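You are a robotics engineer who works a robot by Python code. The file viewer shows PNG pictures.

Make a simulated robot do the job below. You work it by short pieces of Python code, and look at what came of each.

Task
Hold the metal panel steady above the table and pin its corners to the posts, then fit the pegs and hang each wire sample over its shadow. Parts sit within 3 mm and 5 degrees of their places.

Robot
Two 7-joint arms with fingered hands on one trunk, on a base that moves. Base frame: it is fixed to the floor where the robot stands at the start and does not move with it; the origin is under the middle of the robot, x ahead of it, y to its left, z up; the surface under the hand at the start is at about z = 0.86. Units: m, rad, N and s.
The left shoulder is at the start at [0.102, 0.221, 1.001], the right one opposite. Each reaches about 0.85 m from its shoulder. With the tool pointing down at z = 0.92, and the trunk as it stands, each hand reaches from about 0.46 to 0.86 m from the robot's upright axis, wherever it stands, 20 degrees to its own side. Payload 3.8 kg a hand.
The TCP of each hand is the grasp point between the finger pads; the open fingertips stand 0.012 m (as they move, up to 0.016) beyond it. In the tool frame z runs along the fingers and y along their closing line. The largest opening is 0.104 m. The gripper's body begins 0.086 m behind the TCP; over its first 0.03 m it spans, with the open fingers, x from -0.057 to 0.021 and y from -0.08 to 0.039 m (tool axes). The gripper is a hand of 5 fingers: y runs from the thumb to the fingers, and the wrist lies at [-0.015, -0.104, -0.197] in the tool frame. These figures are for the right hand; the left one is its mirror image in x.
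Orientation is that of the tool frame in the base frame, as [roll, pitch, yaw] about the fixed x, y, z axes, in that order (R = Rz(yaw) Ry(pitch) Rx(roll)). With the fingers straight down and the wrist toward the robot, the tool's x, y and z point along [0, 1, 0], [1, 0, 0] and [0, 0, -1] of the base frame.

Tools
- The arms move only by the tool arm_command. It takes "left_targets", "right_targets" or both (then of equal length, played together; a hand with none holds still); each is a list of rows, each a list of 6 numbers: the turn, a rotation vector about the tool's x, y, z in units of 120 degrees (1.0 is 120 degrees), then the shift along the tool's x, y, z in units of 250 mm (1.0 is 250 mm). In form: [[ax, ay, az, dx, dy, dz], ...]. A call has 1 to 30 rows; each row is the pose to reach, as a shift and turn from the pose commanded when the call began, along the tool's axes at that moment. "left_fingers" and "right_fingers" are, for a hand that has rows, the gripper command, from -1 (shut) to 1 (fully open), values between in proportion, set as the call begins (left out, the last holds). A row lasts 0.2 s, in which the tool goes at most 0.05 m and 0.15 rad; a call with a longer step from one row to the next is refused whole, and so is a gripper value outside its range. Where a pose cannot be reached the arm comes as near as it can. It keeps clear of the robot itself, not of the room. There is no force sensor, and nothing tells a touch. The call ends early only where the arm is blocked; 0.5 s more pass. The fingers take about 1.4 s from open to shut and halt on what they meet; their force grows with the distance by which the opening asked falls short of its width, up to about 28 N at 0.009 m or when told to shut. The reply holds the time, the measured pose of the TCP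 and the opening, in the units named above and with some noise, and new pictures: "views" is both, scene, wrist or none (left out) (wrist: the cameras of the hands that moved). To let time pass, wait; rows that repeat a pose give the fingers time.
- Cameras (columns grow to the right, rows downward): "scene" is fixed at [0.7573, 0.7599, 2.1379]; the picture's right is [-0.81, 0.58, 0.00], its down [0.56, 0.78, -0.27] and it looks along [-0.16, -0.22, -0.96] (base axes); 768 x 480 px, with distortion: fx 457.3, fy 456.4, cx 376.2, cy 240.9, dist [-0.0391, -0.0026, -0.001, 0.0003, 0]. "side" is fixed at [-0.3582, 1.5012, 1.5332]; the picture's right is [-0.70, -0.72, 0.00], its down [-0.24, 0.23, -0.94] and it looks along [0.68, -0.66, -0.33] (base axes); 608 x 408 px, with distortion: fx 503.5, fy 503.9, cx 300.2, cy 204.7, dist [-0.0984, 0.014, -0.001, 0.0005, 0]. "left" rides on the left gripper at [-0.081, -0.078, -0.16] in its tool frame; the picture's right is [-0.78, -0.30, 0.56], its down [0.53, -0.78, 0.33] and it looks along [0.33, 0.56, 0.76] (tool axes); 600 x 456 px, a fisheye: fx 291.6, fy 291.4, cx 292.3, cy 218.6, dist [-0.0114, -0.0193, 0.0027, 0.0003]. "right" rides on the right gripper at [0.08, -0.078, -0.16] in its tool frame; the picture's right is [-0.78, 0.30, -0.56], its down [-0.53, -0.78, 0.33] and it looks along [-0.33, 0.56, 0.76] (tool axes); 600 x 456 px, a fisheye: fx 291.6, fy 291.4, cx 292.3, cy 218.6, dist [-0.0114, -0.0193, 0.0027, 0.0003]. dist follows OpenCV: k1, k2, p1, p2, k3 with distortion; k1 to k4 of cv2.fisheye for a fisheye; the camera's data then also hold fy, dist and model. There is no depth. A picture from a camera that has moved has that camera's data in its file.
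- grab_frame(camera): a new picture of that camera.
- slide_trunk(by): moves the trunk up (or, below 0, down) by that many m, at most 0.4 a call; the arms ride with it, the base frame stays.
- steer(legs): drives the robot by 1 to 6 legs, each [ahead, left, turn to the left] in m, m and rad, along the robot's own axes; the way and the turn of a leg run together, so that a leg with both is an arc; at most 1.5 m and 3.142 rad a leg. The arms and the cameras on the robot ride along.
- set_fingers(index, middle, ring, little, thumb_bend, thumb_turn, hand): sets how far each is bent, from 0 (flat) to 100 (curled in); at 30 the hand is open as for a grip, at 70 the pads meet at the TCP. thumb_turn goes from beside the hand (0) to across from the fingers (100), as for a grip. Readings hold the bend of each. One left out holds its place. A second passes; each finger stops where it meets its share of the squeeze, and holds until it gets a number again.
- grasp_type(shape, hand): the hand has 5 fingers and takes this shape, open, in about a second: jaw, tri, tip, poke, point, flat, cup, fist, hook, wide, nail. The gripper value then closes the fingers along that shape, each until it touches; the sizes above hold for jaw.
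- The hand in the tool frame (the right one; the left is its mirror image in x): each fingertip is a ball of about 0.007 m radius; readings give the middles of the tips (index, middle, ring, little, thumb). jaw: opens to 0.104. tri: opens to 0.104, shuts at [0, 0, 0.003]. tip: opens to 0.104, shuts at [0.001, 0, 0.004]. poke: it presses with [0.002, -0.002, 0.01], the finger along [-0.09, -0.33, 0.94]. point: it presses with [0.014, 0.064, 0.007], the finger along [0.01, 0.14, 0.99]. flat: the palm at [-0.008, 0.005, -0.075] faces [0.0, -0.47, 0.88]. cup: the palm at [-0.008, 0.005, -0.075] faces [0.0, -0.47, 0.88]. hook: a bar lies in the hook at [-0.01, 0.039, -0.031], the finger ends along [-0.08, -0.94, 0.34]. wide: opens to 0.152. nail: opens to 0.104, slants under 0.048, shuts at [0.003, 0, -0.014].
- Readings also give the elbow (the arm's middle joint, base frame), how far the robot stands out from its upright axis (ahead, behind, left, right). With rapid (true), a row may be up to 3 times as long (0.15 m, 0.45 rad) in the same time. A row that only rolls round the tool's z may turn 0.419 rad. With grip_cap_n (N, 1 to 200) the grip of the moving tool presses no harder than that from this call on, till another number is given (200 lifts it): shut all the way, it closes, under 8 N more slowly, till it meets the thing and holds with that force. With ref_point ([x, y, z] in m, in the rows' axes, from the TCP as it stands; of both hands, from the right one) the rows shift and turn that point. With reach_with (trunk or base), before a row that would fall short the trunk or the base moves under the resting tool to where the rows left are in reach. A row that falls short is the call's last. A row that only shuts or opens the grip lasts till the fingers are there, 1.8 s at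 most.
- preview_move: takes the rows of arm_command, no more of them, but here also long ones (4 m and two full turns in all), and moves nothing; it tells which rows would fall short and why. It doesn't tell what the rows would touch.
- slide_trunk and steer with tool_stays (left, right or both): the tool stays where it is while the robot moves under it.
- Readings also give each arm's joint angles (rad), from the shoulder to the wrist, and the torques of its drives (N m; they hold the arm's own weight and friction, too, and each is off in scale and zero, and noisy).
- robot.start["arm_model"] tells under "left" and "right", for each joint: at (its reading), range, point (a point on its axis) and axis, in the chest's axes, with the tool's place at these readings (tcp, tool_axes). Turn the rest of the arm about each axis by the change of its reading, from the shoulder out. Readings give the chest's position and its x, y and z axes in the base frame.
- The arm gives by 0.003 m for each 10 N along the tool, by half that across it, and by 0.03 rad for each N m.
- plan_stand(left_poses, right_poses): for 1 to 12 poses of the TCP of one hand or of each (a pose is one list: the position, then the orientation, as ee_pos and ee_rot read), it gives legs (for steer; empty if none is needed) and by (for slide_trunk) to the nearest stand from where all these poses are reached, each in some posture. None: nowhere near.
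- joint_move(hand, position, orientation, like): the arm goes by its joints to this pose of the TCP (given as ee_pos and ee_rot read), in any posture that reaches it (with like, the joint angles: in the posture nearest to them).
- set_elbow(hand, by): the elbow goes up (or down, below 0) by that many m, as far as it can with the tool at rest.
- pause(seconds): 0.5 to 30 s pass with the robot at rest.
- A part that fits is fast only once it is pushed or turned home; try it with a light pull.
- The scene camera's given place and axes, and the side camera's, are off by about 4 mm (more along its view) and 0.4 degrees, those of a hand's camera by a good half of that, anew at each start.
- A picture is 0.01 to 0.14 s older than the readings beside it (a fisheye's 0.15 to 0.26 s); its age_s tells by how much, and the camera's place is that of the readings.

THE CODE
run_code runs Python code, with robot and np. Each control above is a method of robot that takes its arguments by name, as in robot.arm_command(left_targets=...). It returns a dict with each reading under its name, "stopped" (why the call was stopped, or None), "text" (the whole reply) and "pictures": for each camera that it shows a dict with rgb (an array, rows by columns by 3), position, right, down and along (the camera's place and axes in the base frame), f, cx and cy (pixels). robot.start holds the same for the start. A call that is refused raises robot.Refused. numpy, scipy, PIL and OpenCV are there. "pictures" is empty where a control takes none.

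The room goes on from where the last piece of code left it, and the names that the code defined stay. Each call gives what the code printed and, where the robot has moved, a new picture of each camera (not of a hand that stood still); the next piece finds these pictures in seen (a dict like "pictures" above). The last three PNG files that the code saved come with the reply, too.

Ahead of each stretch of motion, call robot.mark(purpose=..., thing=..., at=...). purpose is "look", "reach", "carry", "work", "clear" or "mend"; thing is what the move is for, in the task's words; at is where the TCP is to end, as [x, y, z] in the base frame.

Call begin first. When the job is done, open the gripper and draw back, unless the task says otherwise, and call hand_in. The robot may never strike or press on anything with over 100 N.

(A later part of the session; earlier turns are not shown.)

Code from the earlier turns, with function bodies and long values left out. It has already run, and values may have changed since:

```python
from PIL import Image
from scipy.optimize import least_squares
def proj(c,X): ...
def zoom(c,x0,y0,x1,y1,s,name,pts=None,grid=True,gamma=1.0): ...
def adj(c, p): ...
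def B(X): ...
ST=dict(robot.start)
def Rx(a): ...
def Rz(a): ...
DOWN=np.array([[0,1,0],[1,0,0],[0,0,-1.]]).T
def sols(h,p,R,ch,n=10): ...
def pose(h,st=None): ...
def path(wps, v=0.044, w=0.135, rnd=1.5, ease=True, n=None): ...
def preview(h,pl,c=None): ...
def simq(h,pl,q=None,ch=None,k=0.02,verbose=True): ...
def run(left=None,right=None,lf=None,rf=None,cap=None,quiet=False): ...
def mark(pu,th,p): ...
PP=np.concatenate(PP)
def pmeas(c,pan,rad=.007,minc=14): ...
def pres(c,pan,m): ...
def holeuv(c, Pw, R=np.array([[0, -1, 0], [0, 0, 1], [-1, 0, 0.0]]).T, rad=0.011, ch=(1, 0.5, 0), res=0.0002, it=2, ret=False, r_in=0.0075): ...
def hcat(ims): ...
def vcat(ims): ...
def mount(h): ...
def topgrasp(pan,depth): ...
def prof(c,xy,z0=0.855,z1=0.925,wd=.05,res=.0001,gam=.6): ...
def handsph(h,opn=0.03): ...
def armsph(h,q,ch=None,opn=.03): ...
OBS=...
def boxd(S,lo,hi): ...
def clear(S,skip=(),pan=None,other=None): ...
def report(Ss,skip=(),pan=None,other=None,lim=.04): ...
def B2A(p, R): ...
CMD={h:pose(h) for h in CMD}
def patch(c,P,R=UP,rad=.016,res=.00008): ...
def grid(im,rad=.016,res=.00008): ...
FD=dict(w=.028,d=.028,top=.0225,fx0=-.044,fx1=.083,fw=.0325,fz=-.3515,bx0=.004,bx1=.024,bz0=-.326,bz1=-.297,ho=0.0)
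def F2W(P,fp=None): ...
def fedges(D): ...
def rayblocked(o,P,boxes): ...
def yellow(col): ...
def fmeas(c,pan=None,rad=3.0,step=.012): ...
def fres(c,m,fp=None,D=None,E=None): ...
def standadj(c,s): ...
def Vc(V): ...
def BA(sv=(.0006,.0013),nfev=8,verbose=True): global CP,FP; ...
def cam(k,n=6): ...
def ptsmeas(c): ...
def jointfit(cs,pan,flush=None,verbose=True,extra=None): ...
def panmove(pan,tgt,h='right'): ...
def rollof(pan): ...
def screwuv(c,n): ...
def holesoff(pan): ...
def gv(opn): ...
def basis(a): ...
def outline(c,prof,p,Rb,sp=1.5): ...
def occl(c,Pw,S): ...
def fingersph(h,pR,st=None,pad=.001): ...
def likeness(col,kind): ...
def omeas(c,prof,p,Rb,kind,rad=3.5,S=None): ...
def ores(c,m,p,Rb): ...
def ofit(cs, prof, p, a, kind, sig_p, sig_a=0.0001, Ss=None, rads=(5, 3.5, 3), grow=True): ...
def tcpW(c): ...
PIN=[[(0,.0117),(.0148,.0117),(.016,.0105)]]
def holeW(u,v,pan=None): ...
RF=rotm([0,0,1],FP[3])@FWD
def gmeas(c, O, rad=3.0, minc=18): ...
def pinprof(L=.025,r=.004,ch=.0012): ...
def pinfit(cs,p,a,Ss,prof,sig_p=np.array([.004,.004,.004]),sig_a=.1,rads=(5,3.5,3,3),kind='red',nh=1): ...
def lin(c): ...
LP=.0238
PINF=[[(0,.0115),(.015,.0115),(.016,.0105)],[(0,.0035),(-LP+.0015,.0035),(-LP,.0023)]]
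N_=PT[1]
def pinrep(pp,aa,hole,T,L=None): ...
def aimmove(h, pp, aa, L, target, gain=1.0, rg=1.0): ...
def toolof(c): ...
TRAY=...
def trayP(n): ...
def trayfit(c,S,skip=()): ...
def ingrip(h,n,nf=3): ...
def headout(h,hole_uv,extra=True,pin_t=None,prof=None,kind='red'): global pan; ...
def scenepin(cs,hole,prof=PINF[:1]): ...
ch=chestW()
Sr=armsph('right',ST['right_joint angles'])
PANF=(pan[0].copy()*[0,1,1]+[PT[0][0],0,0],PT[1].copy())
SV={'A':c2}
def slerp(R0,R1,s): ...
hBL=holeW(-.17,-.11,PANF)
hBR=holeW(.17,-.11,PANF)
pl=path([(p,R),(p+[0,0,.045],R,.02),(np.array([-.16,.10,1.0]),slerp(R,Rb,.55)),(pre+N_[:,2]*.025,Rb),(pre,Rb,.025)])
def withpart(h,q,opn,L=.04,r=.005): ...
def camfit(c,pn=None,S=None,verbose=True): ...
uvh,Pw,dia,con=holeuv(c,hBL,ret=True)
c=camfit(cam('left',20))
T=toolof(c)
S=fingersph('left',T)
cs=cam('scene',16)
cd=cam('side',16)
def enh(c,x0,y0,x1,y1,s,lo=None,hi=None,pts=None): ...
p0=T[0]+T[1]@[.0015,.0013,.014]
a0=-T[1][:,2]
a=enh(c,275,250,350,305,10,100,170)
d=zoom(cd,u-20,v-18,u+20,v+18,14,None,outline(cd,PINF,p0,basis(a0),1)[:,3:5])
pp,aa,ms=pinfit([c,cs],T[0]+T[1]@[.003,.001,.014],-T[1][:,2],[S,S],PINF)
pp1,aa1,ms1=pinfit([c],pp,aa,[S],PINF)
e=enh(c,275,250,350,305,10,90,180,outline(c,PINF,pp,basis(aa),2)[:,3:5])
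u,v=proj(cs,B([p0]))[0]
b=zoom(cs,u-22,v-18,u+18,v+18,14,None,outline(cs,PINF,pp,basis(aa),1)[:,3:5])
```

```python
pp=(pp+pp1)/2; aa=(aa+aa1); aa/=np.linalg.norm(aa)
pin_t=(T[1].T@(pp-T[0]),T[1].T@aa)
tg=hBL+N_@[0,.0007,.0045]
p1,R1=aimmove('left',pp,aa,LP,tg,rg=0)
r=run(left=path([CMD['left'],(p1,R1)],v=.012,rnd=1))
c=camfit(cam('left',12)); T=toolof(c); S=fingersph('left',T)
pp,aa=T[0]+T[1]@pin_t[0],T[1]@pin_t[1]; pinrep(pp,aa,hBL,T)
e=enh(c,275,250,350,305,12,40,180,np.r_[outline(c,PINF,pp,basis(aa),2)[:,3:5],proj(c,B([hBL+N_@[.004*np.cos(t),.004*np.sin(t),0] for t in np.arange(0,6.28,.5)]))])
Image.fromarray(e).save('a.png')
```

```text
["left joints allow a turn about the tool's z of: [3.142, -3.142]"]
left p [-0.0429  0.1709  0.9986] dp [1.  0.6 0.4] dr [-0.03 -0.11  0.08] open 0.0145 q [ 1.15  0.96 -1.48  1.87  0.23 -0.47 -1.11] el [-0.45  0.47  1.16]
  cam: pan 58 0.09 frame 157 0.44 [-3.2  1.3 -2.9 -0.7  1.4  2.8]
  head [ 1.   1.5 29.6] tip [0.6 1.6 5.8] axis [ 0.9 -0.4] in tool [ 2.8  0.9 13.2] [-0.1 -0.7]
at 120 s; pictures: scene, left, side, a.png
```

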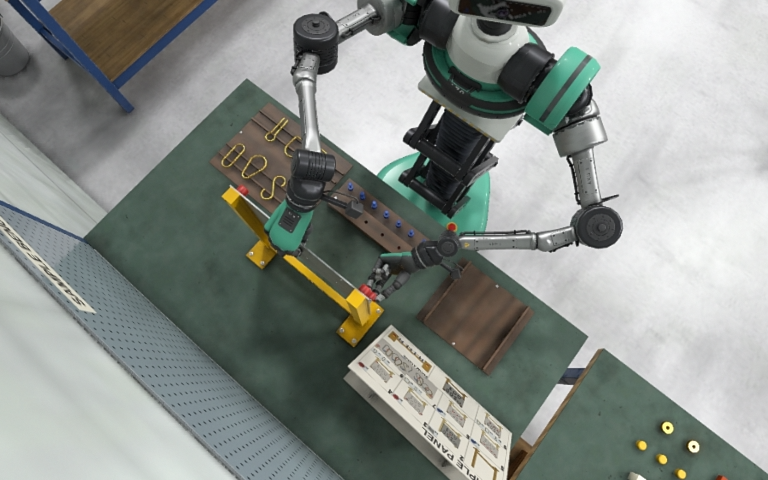

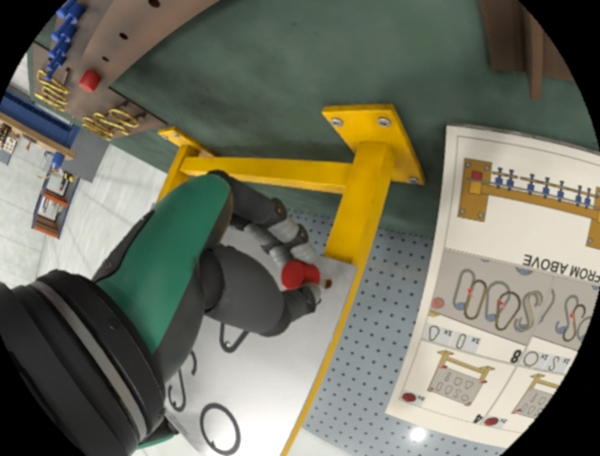

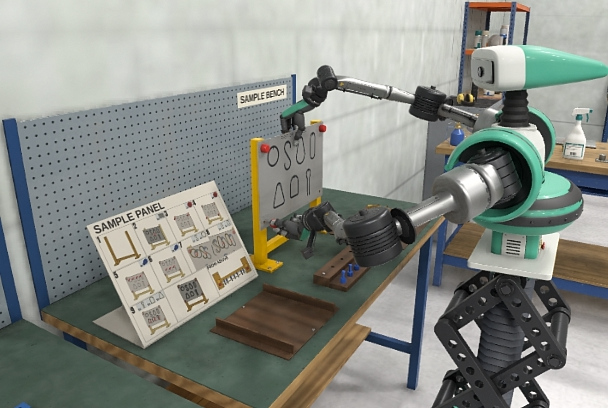

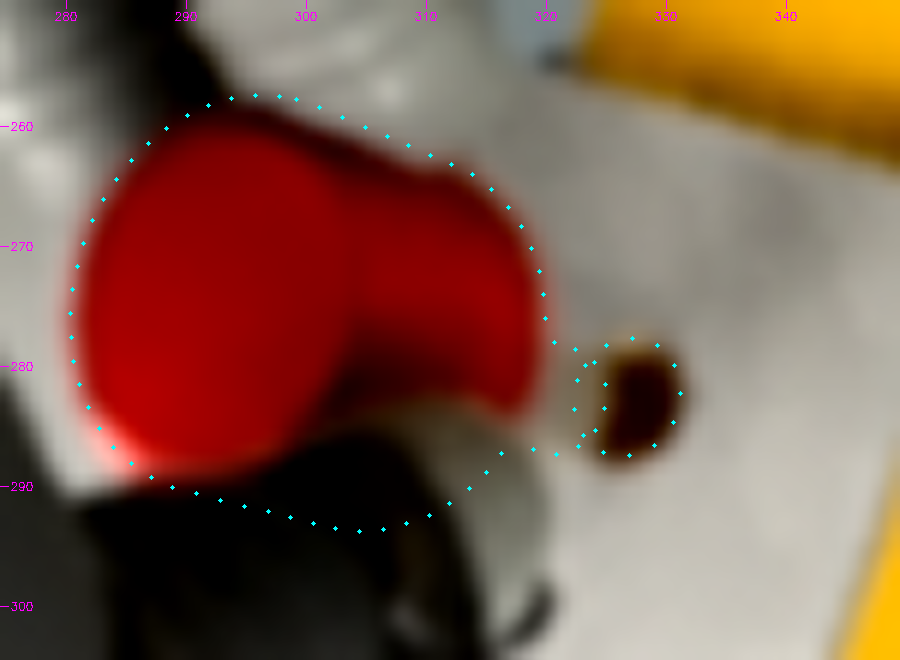

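```python
p,R=CMD['left']
p1=p+N_@[-.0006,-.0011,-.003]; p2=p1+N_@[0,0,-.015]
r=run(left=[(p1,R),(p1+N_@[0,0,-.002],R),(p1+N_@[0,0,-.006],R),(p1+N_@[0,0,-.0105],R),(p2,R)])
c=camfit(cam('left',8)); T=toolof(c); S=fingersph('left',T)
pp,aa=T[0]+T[1]@pin_t[0],T[1]@pin_t[1]; pinrep(pp,aa,hBL,T)
pq,aq,ms,info=ofit([c],PINF[:1],pp,aa,'red',np.array([.003]*3),.05,[S]); print(info); pinrep(pq,aq,hBL,T)
e=enh(c,275,250,350,305,12,20,180,np.r_[outline(c,PINF[:1],pp,basis(aa),2)[:,3:5],proj(c,B([hBL+N_@[.004*np.cos(t),.004*np.sin(t),0] for t in np.arange(0,6.28,.5)]))])
Image.fromarray(e).save('a.png')
```

```text
["left joints allow a turn about the tool's z of: [3.142, -3.316]"]
left p [-0.0271  0.1703  0.9986] dp [-1.3 -0.4  1.5] dr [ 0.02 -0.02 -0.23] open 0.0135 q [ 1.17  0.93 -1.5   1.8   0.27 -0.44 -1.14] el [-0.45  0.46  1.16]
  cam: pan 46 0.09 frame 174 0.45 [-1.7  1.5 -1.1  0.5  1.7 -0.5]
  head [ 0.8  0.2 13.4] tip [  0.4   0.3 -10.4] axis [ 0.8 -0.2] in tool [ 2.8  0.9 13.2] [-0.1 -0.7]
n [31] rms [0.19] grow [-0.02]
  head [ 1.5  0.9 13.6] tip [  2.6   2.3 -10.2] axis [-2.5 -3.2] in tool [ 3.9  0.9 13. ] [ 4.4 -0.4]
at 121 s; pictures: scene, left, side, a.png
```

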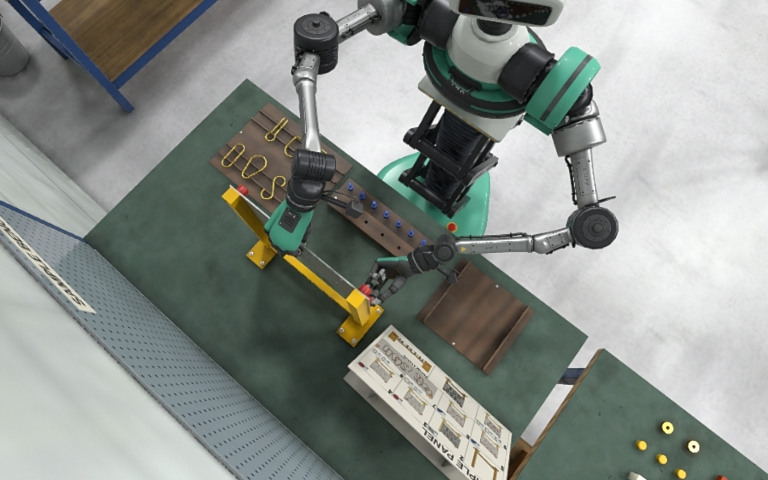

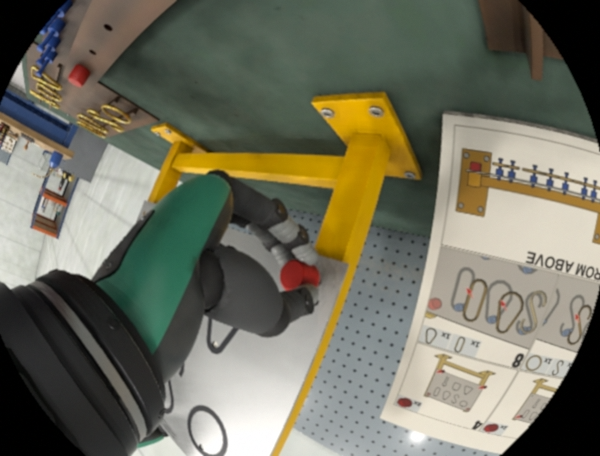

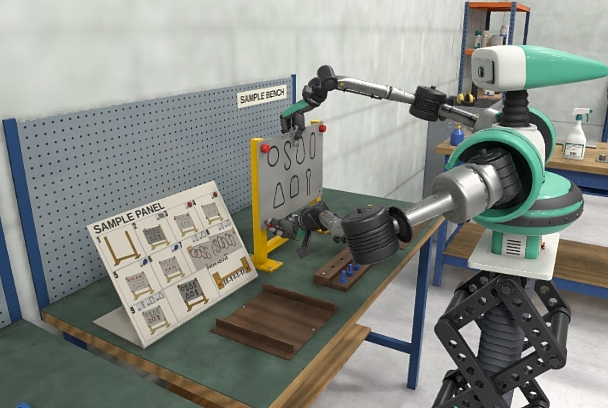

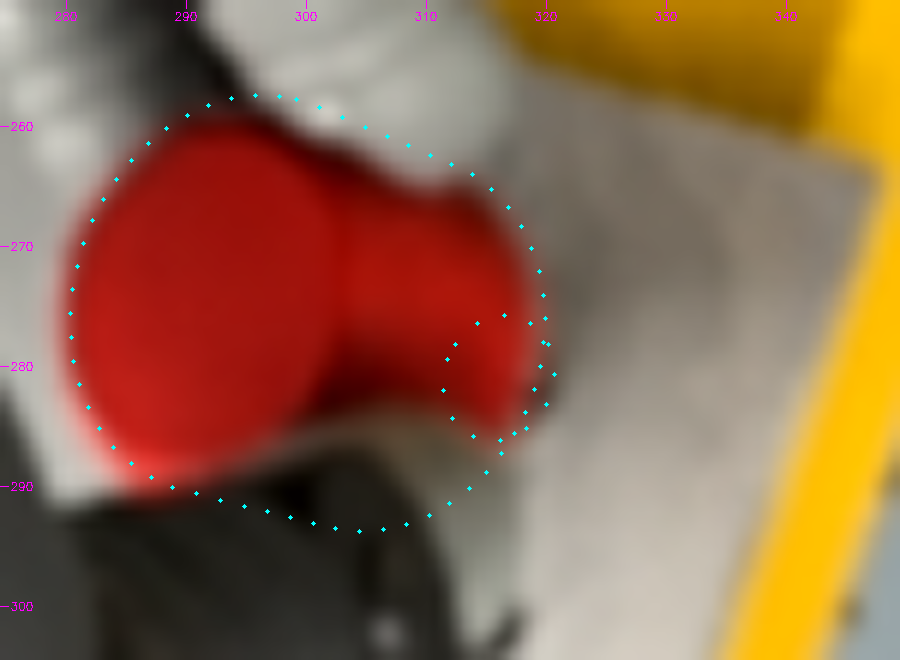

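```python
def headchk(h,hole,prof=None,kind='red',n=8,save=True,pt=None):
    prof=prof or PINF[:1]; pt=pt or pin_t
    c=camfit(cam(h,n)); T=toolof(c); S=fingersph(h,T)
    pp,aa=T[0]+T[1]@pt[0],T[1]@pt[1]
    print('  TCP',np.round(N_.T@(T[0]-hole)*1e3,1))
    pq,aq,ms,info=ofit([c],prof,hole+N_[:,2]*max(0,N_[:,2]@(pp-hole)),N_[:,2],kind,np.array([.0005,.0005,.004]),.015,[S]); print('  ',info,'head',np.round(N_.T@(pq-hole)*1e3,1),'in tool',np.round(T[1].T@(pq-T[0])*1e3,1))
    u,v=proj(c,B([hole]))[0]
    e=enh(c,u-45,v-35,u+35,v+30,9,0,200,outline(c,prof,hole,basis(N_[:,2]),2)[:,3:5])
    if save: Image.fromarray(e).save('a.png')
    return c,pq,e
p,R=CMD['left']
mark('work','bottom left pin: press home',hBL+N_[:,2]*.013)
r=run(left=[(p+N_@[0,.0004,-d],R) for d in (.005,.010,.014,.018,.022)])
c,pq,e=headchk('left',hBL)
```

```text
["left joints allow a turn about the tool's z of: [3.142, -3.491]"]
left p [-0.0127  0.1687  0.9973] dp [-8.8 -2.  -0.2] dr [-0.09  0.14 -0.39] open 0.0131 q [ 1.21  0.89 -1.52  1.73  0.32 -0.41 -1.17] el [-0.44  0.45  1.16]
  cam: pan 33 0.08 frame 185 0.51 [-0.9  2.  -1.4  0.9  0.8  1.2]
  TCP [-0.1 -1.5 10.8]
   n [18] rms [0.25] grow [-0.14] head [ 0.1 -0.4  1.2] in tool [ 1.  -0.6  9.6]
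at 123 s; pictures: scene, left, side, a.png
```

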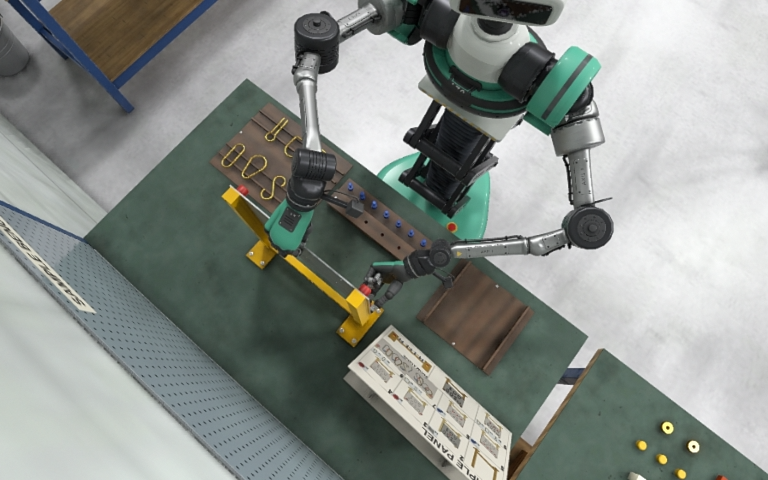

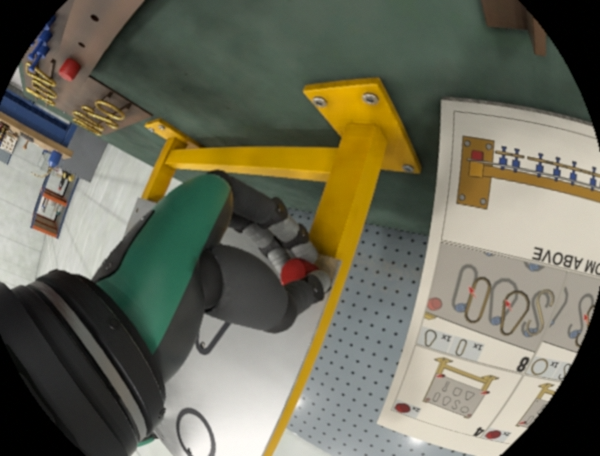

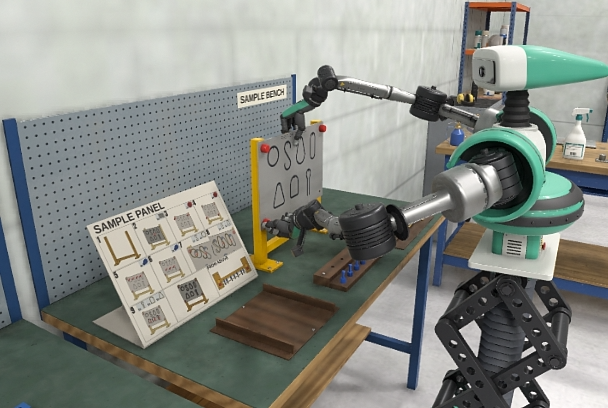

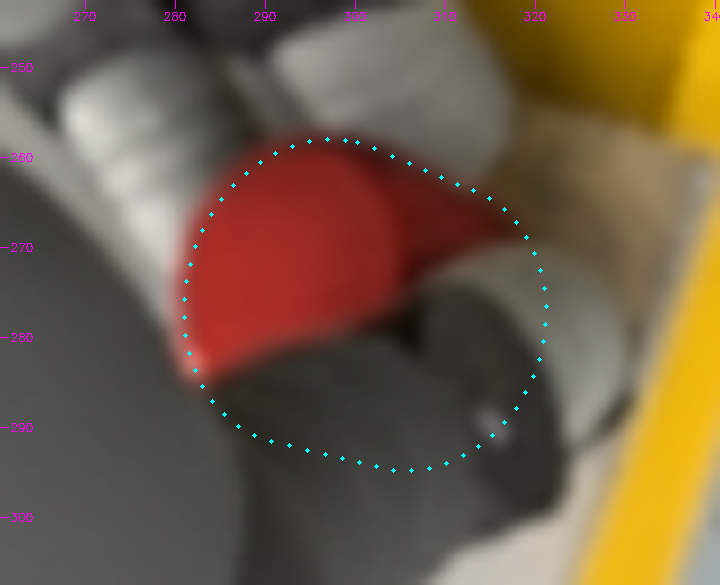

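```python
print(np.round(ST['left_fingertips'],4)); print([ (k,ST[k]) for k in ST if 'left' in k and 'tip' not in k])
cs=cam('scene',16); cd=cam('side',16)
a=scenepin(cs,hBL)
u,v=proj(cd,B([hBL]))[0]; d=zoom(cd,u-15,v-15,u+20,v+19,15,None,outline(cd,PINF[:1],hBL,basis(N_[:,2]),1)[:,3:5])
Image.fromarray(hcat([a,d])).save('a.png')
```

```text
[[-0.0095  0.0097  0.0034]
 [ 0.0101  0.0149  0.0021]
 [ 0.0253 -0.0043 -0.0663]
 [ 0.0365 -0.0053 -0.0707]
 [-0.0101 -0.0112  0.0023]]
[('left_ee_pos', [0.6902, 0.6238, 0.9973]), ('left_ee_rot', [-1.577, -0.787, -1.294]), ('left_opening', 0.0131), ('left_shape', 'tri'), ('left_bend', [68.0, 66.0, 100.0, 100.0, 65.0, 97.0]), ('left_joint angles', [1.208, 0.89, -1.52, 1.731, 0.316, -0.41, -1.166]), ('left_joint torques', [20.32, 0.85, 11.06, -3.67, -1.07, 0.03, -0.21]), ('left_elbow', [0.2048, 0.7815, 1.1645]), ('trunk travel left (down, up)', [-0.319, 0.138]), ("left joints allow a turn about the tool's z of", [3.142, -3.491])]
at 123 s; pictures: a.png
```

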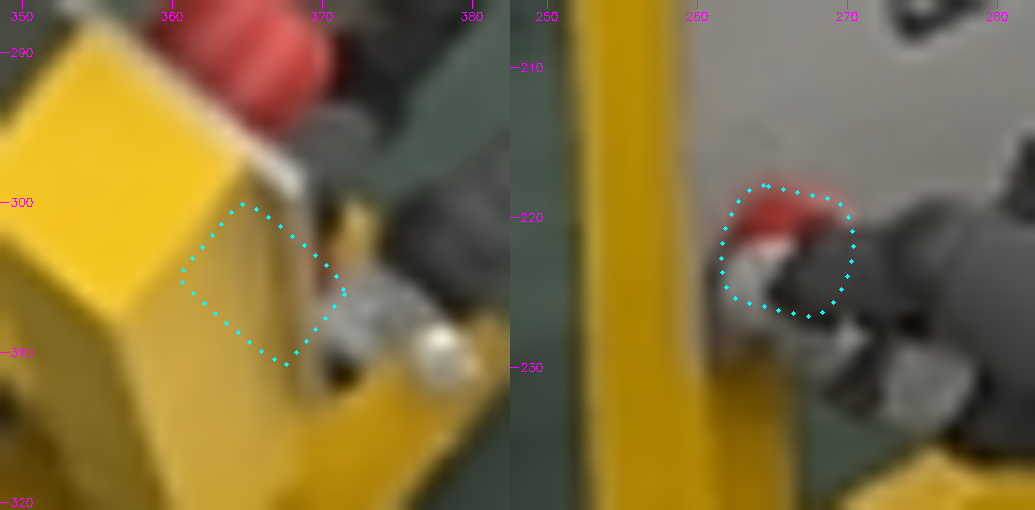

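```python
p,R=CMD['left']; pm,Rm=pose('left')
p1=np.array([pm[0]-0.001,p[1]-.001,p[2]]); p2=p1+[-.005,0,0]
mark('work','bottom left pin: light pull',p2)
r=run(left=[((p+p1)/2,R),(p1,R),((p1+p2)/2,R),(p2,R)],lf=-1,cap=3)
print(np.round(ST['left_fingertips'],4))
c,pq,e=headchk('left',hBL,pt=(np.array([0,0,.03]),pin_t[1]))
```

```text
["left joints allow a turn about the tool's z of: [3.142, -3.316]"]
left p [-0.0145  0.1688  0.9979] dp [ 4.2 -0.9  0.4] dr [-0.03  0.02  0.13] open 0.016 q [ 1.19  0.91 -1.5   1.76  0.29 -0.43 -1.15] el [-0.44  0.46  1.16]
[[-0.0092  0.0117  0.0045]
 [ 0.009   0.016   0.0042]
 [ 0.0249 -0.0061 -0.0632]
 [ 0.0352 -0.0066 -0.0691]
 [-0.0067 -0.0143  0.0013]]
  cam: pan 32 0.09 frame 186 0.45 [-1.4  1.1 -0.3  0.   2.3  0.3]
  TCP [-1.5 -1.3 13.4]
   n [30] rms [0.37] grow [-0.2] head [0.2 0.6 0.6] in tool [ 2.6 -0.1 12.7]
at 124 s; pictures: scene, left, side, a.png
```

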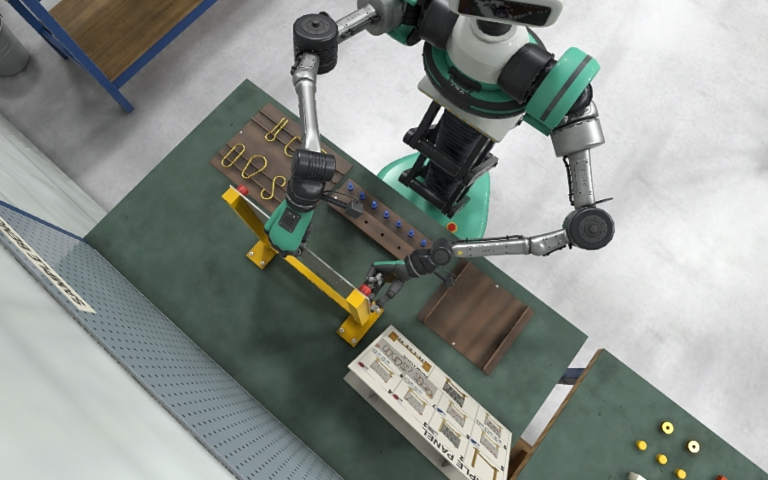

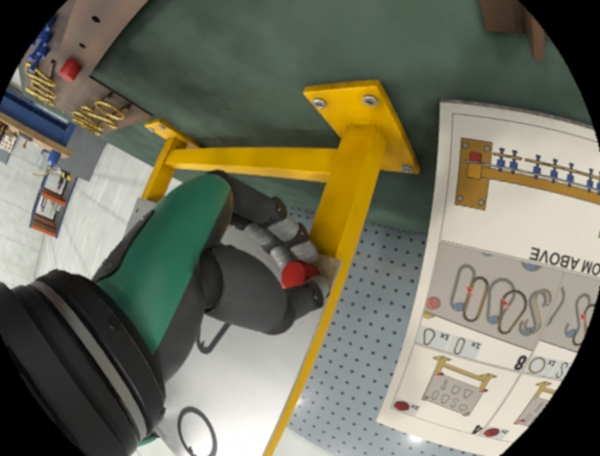

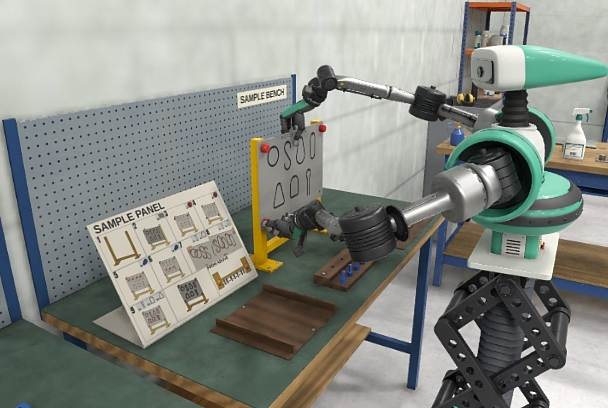

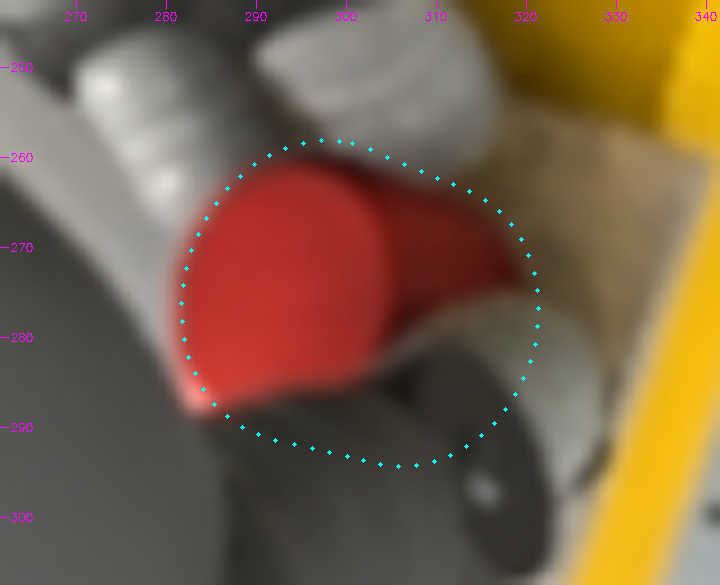

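```python
p=hBR+N_[:,2]*.005
q0=np.array(ST['left_joint angles'])
for roll in (90,105,120,135,150):
    R=Rx(roll)@RF
    for m,q,el in sols('left',p,R,ch,8)[:2]:
        c_=clear(armsph('left',q),other=Sr); k=min((k for k in c_ if k not in('postL','postR','red0')),key=c_.get)
        print('BR',roll,'m %.2f'%m,np.round(q,2),np.round(el,2),k,round(c_[k]*1e3))
```

```text
BR 90 m 0.31 [ 0.91 -0.09 -1.21  1.01 -1.02 -0.35  0.23] [-0.4   0.19  1.06] trayR 1
BR 90 m 0.16 [ 0.67 -0.24 -0.78  1.01 -0.96 -0.14 -0.34] [-0.44  0.16  1.03] trayR 1
BR 105 m 0.33 [ 1.   -0.08 -1.3   1.05 -0.45 -0.43 -0.41] [-0.38  0.2   1.08] trayR 26
BR 105 m 0.06 [ 0.76 -0.2  -0.89  1.05  2.8   0.34  2.13] [-0.43  0.17  1.04] trayR 26
BR 120 m 0.26 [ 0.94 -0.14 -1.14  1.05 -0.14 -0.55 -1.07] [-0.39  0.18  1.08] trayR 55
BR 135 m 0.18 [ 0.96 -0.22 -1.09  1.   -0.05 -0.72 -1.4 ] [-0.4   0.16  1.08] bar 49
BR 150 m 0.16 [ 1.39 -0.25 -1.75  0.9  -2.7   0.81  1.98] [-0.36  0.15  1.18] bar 43
BR 150 m 0.14 [ 1.1  -0.27 -1.26  0.89  0.09 -0.87 -1.49] [-0.38  0.14  1.12] bar 43
at 124 s; pictures: none, as the robot has not moved
```

```python
p,R=CMD['left']; Rp=Rz(-55)@DOWN
pk=np.r_[np.array(TRAY['red0'])+[-.0045,.001],0.9012]
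pl=path([(p,R),(p+[-.035,0,0],R,.025),(np.array([-.14,.06,.99]),slerp(R,Rp,.5)),(pk+[0,0,.055],Rp),(pk+[0,0,.035],Rp,.025)])
o=simq('left',pl); print(len(pl))
report([armsph('left',q[:7],opn=.038) for q in o],pan=PANF,other=Sr)
preview('left',pl)
Rb=Rx(120)@RF; pre=hBR+N_[:,2]*(LP+.014+.022)
pl2=path([(pk,Rp),(pk+[0,0,.045],Rp,.02),(np.array([-.15,-.12,1.0]),slerp(Rp,Rb,.55)),(pre+N_[:,2]*.025,Rb),(pre,Rb,.025)])
o=simq('left',pl2,q=o[-1,:7]); print(len(pl2))
report([withpart('left',q[:7],.02) for q in o[3:]],pan=PANF,other=Sr,skip=('red0',))
```

```text
[ 1.17  0.93 -1.49  1.8   0.27 -0.44 -1.14] err 0.000 0.00 elbow [-0.45  0.46  1.16] m 0.71
[ 1.1   0.92 -1.4   1.98  0.32 -0.69 -0.99] err 0.000 0.00 elbow [-0.45  0.46  1.15] m 0.53
[ 1.07  0.78 -1.3   2.02  0.47 -0.98 -0.74] err 0.000 0.00 elbow [-0.43  0.43  1.13] m 0.49
[ 1.04  0.63 -1.21  2.    0.6  -1.18 -0.46] err 0.000 0.00 elbow [-0.41  0.4   1.12] m 0.52
[ 0.99  0.48 -1.13  1.91  0.7  -1.26 -0.19] err 0.000 0.00 elbow [-0.4   0.36  1.1 ] m 0.60
[ 0.93  0.37 -1.07  1.83  0.77 -1.28  0.08] err 0.000 0.00 elbow [-0.4   0.33  1.08] m 0.69
[ 0.87  0.34 -1.07  1.77  0.77 -1.21  0.19] err 0.000 0.00 elbow [-0.41  0.32  1.06] m 0.74
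19
clear: {'panel': (15, 0), 'postL': (15, 0), 'red0': (19, 18), 'blue1': (34, 18), 'trayR': (34, 18), 'blue2': (35, 18)}
every row is in reach
left fingertips at the last pose, as now bent (base frame): [[0.569, 0.339, 0.933], [0.584, 0.351, 0.933], [0.577, 0.376, 1.001], [0.583, 0.385, 1.006], [0.55, 0.357, 0.935]]
[ 0.83  0.34 -1.1   1.74  0.74 -1.15  0.17] err 0.000 0.00 elbow [-0.42  0.32  1.05] m 0.74
[ 0.93  0.32 -1.12  1.78  0.74 -1.24  0.17] err 0.000 0.00 elbow [-0.4   0.31  1.07] m 0.72
[ 1.06  0.23 -1.26  1.75  0.57 -1.24  0.03] err 0.000 0.00 elbow [-0.37  0.29  1.1 ] m 0.63
[ 1.17  0.16 -1.4   1.71  0.41 -1.2  -0.13] err 0.000 0.00 elbow [-0.36  0.26  1.12] m 0.56
[ 1.22  0.1  -1.53  1.62  0.22 -1.09 -0.28] err 0.000 0.00 elbow [-0.35  0.25  1.13] m 0.50
[ 1.24  0.05 -1.65  1.49 -0.   -0.92 -0.42] err 0.000 0.00 elbow [-0.35  0.23  1.14] m 0.45
[ 1.24  0.01 -1.66  1.32 -0.09 -0.77 -0.5 ] err 0.000 0.00 elbow [-0.35  0.22  1.13] m 0.41
19
clear: {'panel': (19, 15), 'postR': (20, 15), 'trayR': (21, 0), 'blue1': (39, 14)}
at 124 s; pictures: scene, side
```

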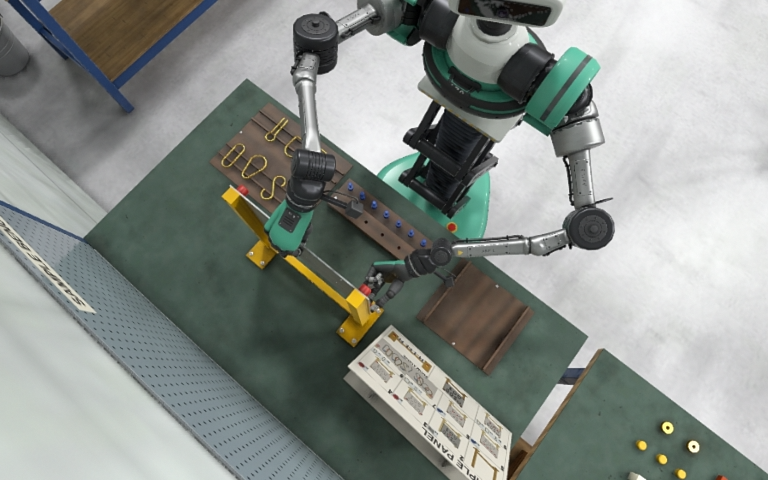

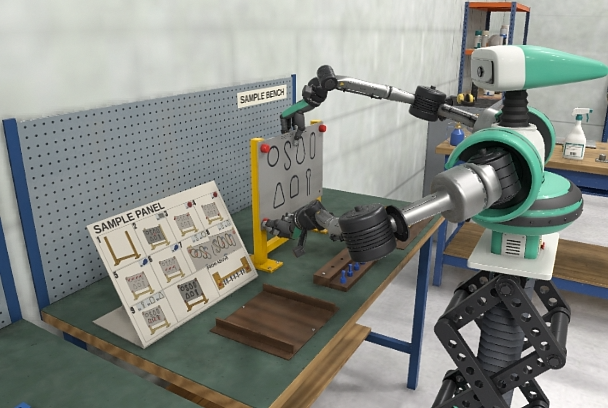

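```python
mark('clear','bottom left pin',p+[-.035,0,0])
r=run(left=[CMD['left']],lf=gv(.038),cap=200,quiet=True)
SV['BL']=camfit(cam('left',12))
c,pq,e=headchk('left',hBL,pt=(np.array([0,0,.03]),pin_t[1]),save=False)
mark('reach','bottom right pin',pk)
r=run(left=pl)
pt,c2=ingrip('left','red0',8); SV['C']=c2
print(np.round(ST['left_fingertips'],4))
u,v=proj(c2,B([trayP('red0')]))[0]
Image.fromarray(hcat([e,zoom(c2,u-110,v-90,u+110,v+70,3.5,None,outline(c2,PIN,trayP('red0'),np.eye(3),2)[:,3:5])])).save('a.png')
```

```text
["left joints allow a turn about the tool's z of: [3.142, -3.316]"]
  cam: pan 32 0.10 frame 175 0.46 [-1.6  1.5 -0.3 -1.6  2.6 -0.8]
  cam: pan 32 0.10 frame 175 0.46 [-1.6  1.5 -0.4 -1.6  2.7 -0.8]
  TCP [-0.4 -0.6 16.5]
   n [79] rms [0.27] grow [-0.2] head [0.2 0.2 1. ] in tool [ 1.1 -0.1 15.5]
["left joints allow a turn about the tool's z of: [2.269, -1.571]"]
left p [-0.2077 -0.0577  0.9356] dp [-0.5 -0.9 -0.6] dr [ 0.22 -0.26 -0.06] open 0.0377 q [ 0.9   0.35 -1.1   1.77  0.79 -1.2   0.21] el [-0.4   0.33  1.07]
n [71] rms [0.54] grow [-0.05] cam corr [-0.6 -0.9 -0.4 -0.1  0.8  3.5] in tool [ 0.3  0.5 48.3] at [-0.2033 -0.0582  0.8895]
[[-0.0097  0.0259  0.0046]
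 [ 0.0082  0.0257  0.0039]
 [ 0.0251 -0.007  -0.0553]
 [ 0.0357 -0.0076 -0.062 ]
 [ 0.0001 -0.0268  0.0029]]
at 130 s; pictures: scene, left, side, a.png
```

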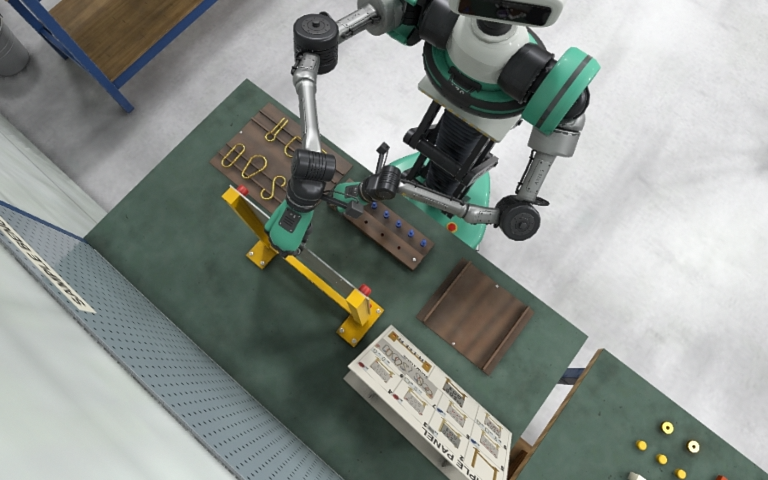

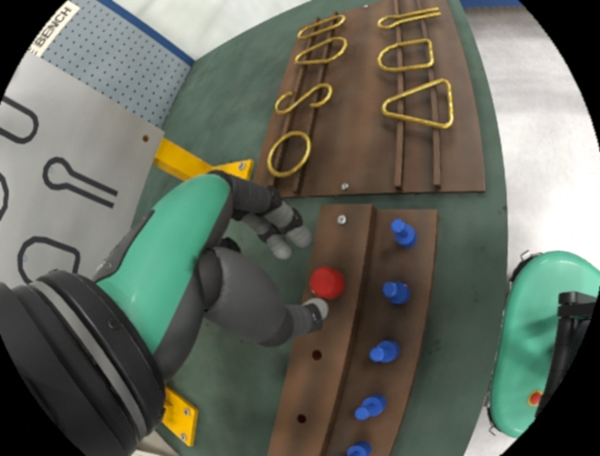

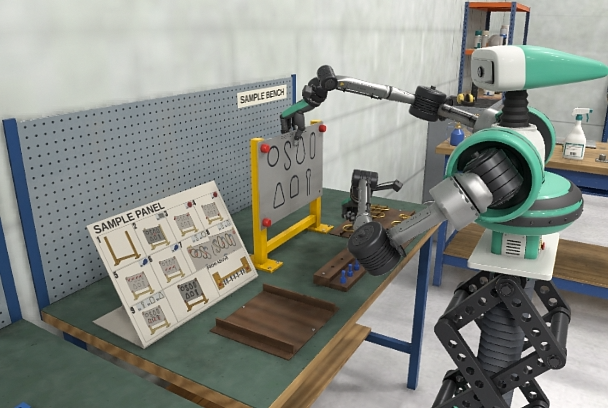

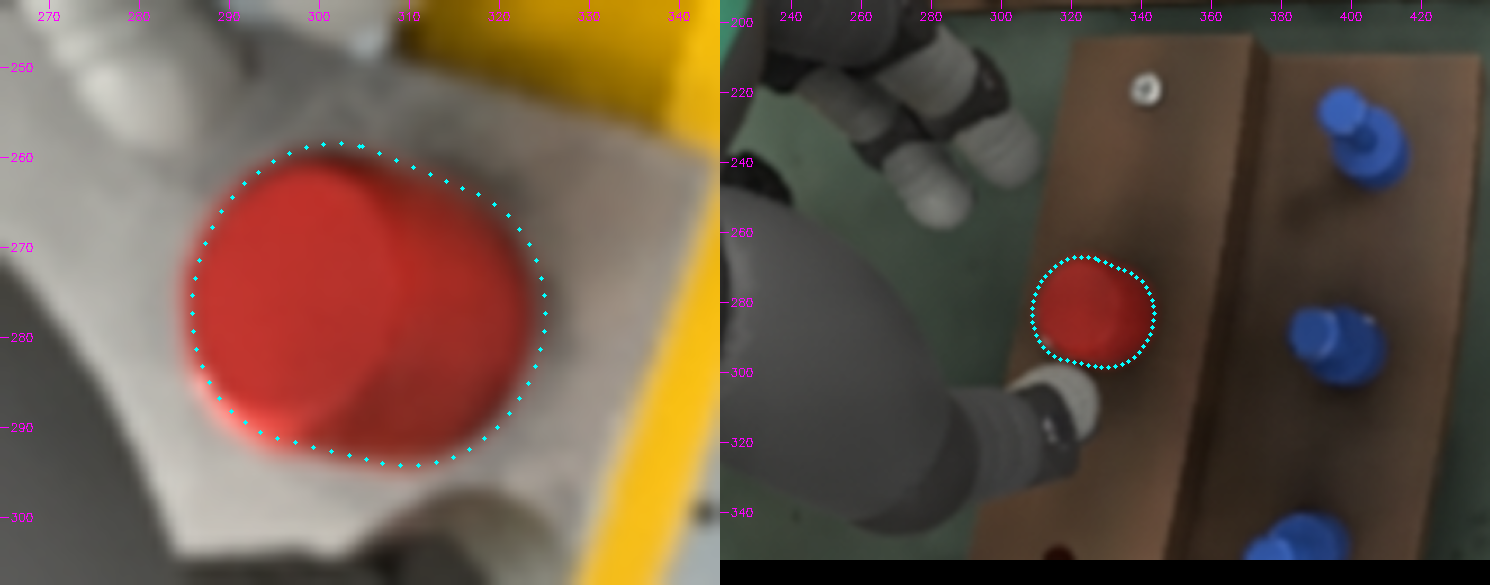

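```python
p,R=CMD['left']
g=p+R@(pt-np.array([0,.0005,.0142]))
r=run(left=path([(p,R),(g+[0,0,.012],R,.022),(g,R,.012)],rnd=1))
pt2,c3=ingrip('left','red0',6); SV['D']=c3
if abs(pt2[0])<.0025 and abs(pt2[1])<.004 and .012<pt2[2]<.016:
    r=run(left=[CMD['left']],lf=-1); print(np.round(ST['left_fingertips'],4))
    p,R=CMD['left']
    pl2=path([(p,R),(p+[0,0,.045],R,.02),(np.array([-.15,-.12,1.0]),slerp(Rp,Rb,.55)),(pre+N_[:,2]*.025,Rb),(pre,Rb,.025)])
    mark('carry','bottom right pin',hBR+N_[:,2]*.014)
    r=run(left=pl2)
    TRAY.pop('red0'); OBS.pop('red0')
    c=camfit(cam('left',16)); T=toolof(c); S=fingersph('left',T); cs=cam('scene',12); SV['E']=c
    pp,aa,ms=pinfit([c],T[0]+T[1]@[.001,.001,.014],-T[1][:,2],[S],PINF)
    pinrep(pp,aa,hBR,T)
    uvh,Pw,dia,con=holeuv(c,hBR,ret=True); print('hole seen at',np.round(N_.T@(Pw-hBR)*1e3,1),dia)
    e=enh(c,275,250,350,305,10,40,180,np.r_[outline(c,PINF,pp,basis(aa),2)[:,3:5],proj(c,B([hBR]))])
    u,v=proj(cs,B([pp]))[0]; b=zoom(cs,u-22,v-18,u+18,v+18,14,None,outline(cs,PINF,pp,basis(aa),1)[:,3:5])
    Image.fromarray(hcat([e,b])).save('a.png')
```

```text
["left joints allow a turn about the tool's z of: [2.094, -1.745]"]
left p [-0.2069 -0.0586  0.9022] dp [ 0.1 -2.   0.1] dr [ 0.22 -0.26 -0.06] open 0.0377 q [ 0.85  0.35 -1.13  1.73  0.75 -1.13  0.19] el [-0.41  0.32  1.06]
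n [81] rms [0.25] grow [0.09] cam corr [-1.9 -2.1 -0.6  0.2  1.6  4.5] in tool [ 0.1  0.1 15.2] at [-0.2032 -0.0582  0.8895]
["left joints allow a turn about the tool's z of: [2.094, -1.745]"]
left p [-0.2067 -0.0584  0.9021] dp [ 0.2 -1.8  0. ] dr [ 0.22 -0.26 -0.06] open 0.0138 q [ 0.85  0.35 -1.13  1.73  0.75 -1.13  0.19] el [-0.41  0.32  1.06]
[[-0.0087  0.0105  0.0051]
 [ 0.0105  0.0145  0.0038]
 [ 0.0248 -0.006  -0.0596]
 [ 0.0365 -0.0069 -0.0665]
 [ 0.     -0.0156  0.0021]]
["left joints allow a turn about the tool's z of: [1.047, -1.571]"]
left p [-0.0598 -0.171   1.0019] dp [1.2 0.2 0.3] dr [ 0.01 -0.02  0.03] open 0.0115 q [ 1.3  -0.   -1.73  1.31 -0.07 -0.77 -0.42] el [-0.35  0.22  1.15]
  cam: pan 72 0.18 frame 98 0.79 [ 1.   2.3 -0.8  2.2 -2.3  0.6]
  n [(26, 16)] rms [0.33] grow [-0.38]
  head [ 0.6  3.1 41.9] tip [-0.6  3.3 18.1] axis [ 2.8 -0.4] in tool [ 1.4  1.  14.7] [-0.9 -2.6]
hole seen at [-0.1  0.4  0. ] 0.007765347695928194
at 137 s; pictures: scene, left, side, a.png
```

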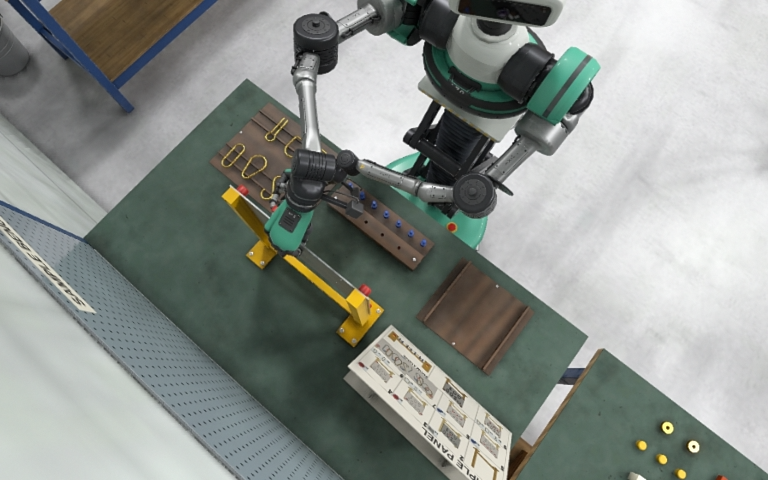

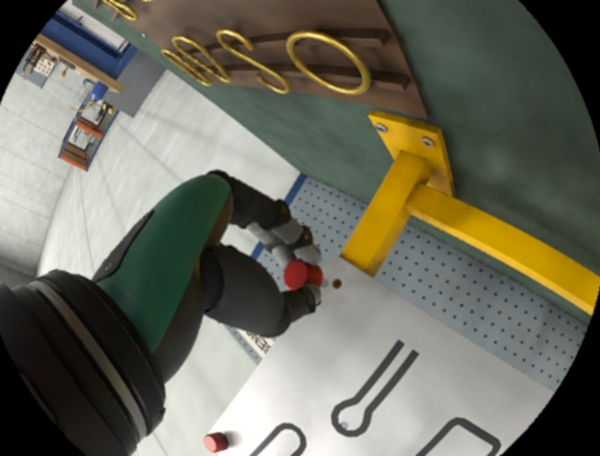

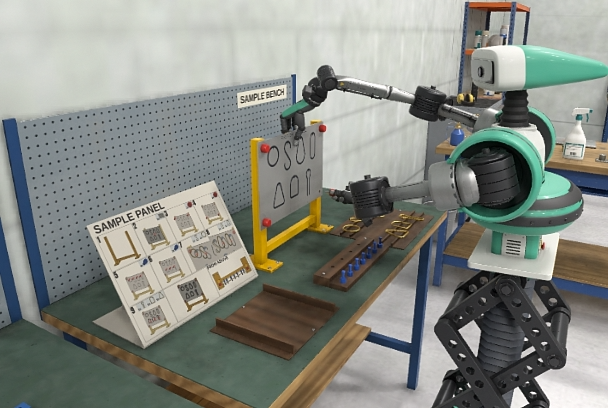

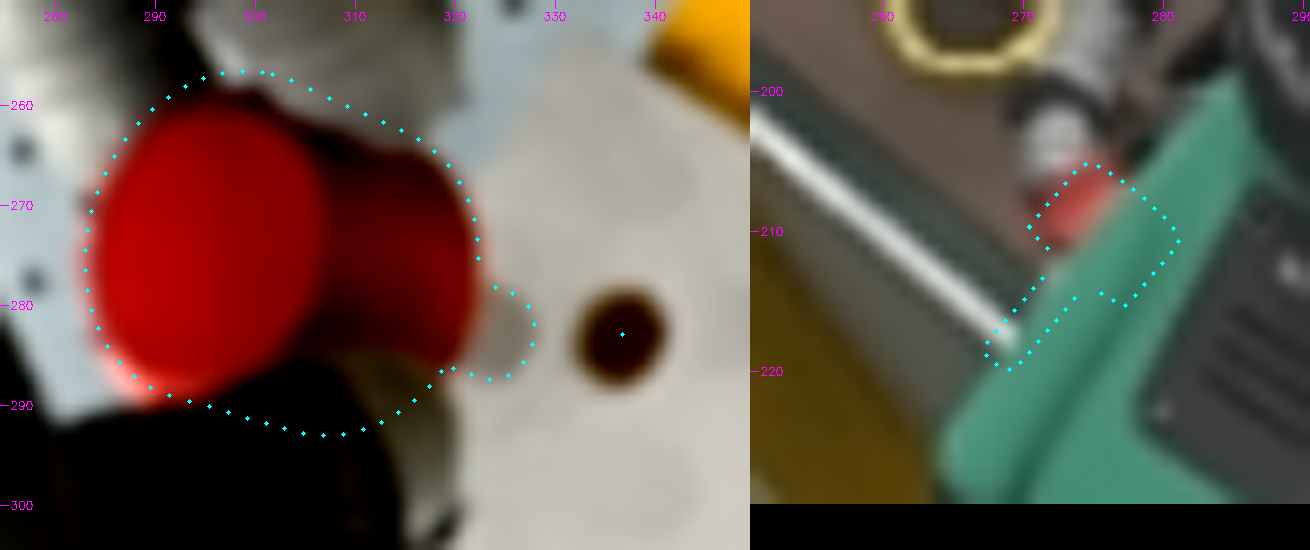

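```python
pin_t=(T[1].T@(pp-T[0]),T[1].T@aa)
tg=hBR+N_@[0,.0002,.004]
p1,R1=aimmove('left',pp,aa,LP,tg,rg=.7)
r=run(left=path([CMD['left'],(p1,R1)],v=.010,rnd=1))
c=camfit(cam('left',12)); T=toolof(c); S=fingersph('left',T)
pp,aa=T[0]+T[1]@pin_t[0],T[1]@pin_t[1]; pinrep(pp,aa,hBR,T)
ring=lambda H,r:[H+N_@[r*np.cos(t),r*np.sin(t),0] for t in np.arange(0,6.28,.5)]
e=enh(c,275,250,350,305,12,40,200,np.r_[outline(c,PINF,pp,basis(aa),2)[:,3:5],proj(c,B(ring(hBR,.004)))])
Image.fromarray(e).save('a.png')
```

```text
["left joints allow a turn about the tool's z of: [1.047, -1.571]"]
left p [-0.0471 -0.1707  0.9989] dp [-0.3 -0.2  0.1] dr [-0.06 -0.51  0.07] open 0.013 q [ 1.32 -0.   -1.75  1.26 -0.07 -0.68 -0.4 ] el [-0.35  0.22  1.15]
  cam: pan 64 0.14 frame 89 0.84 [-0.2  2.   0.7  2.1  0.4  2.6]
  head [-0.  1. 28.] tip [-0.4  1.2  4.2] axis [ 1.  -0.5] in tool [ 1.4  1.  14.7] [-0.9 -2.6]
at 138 s; pictures: scene, left, side, a.png
```

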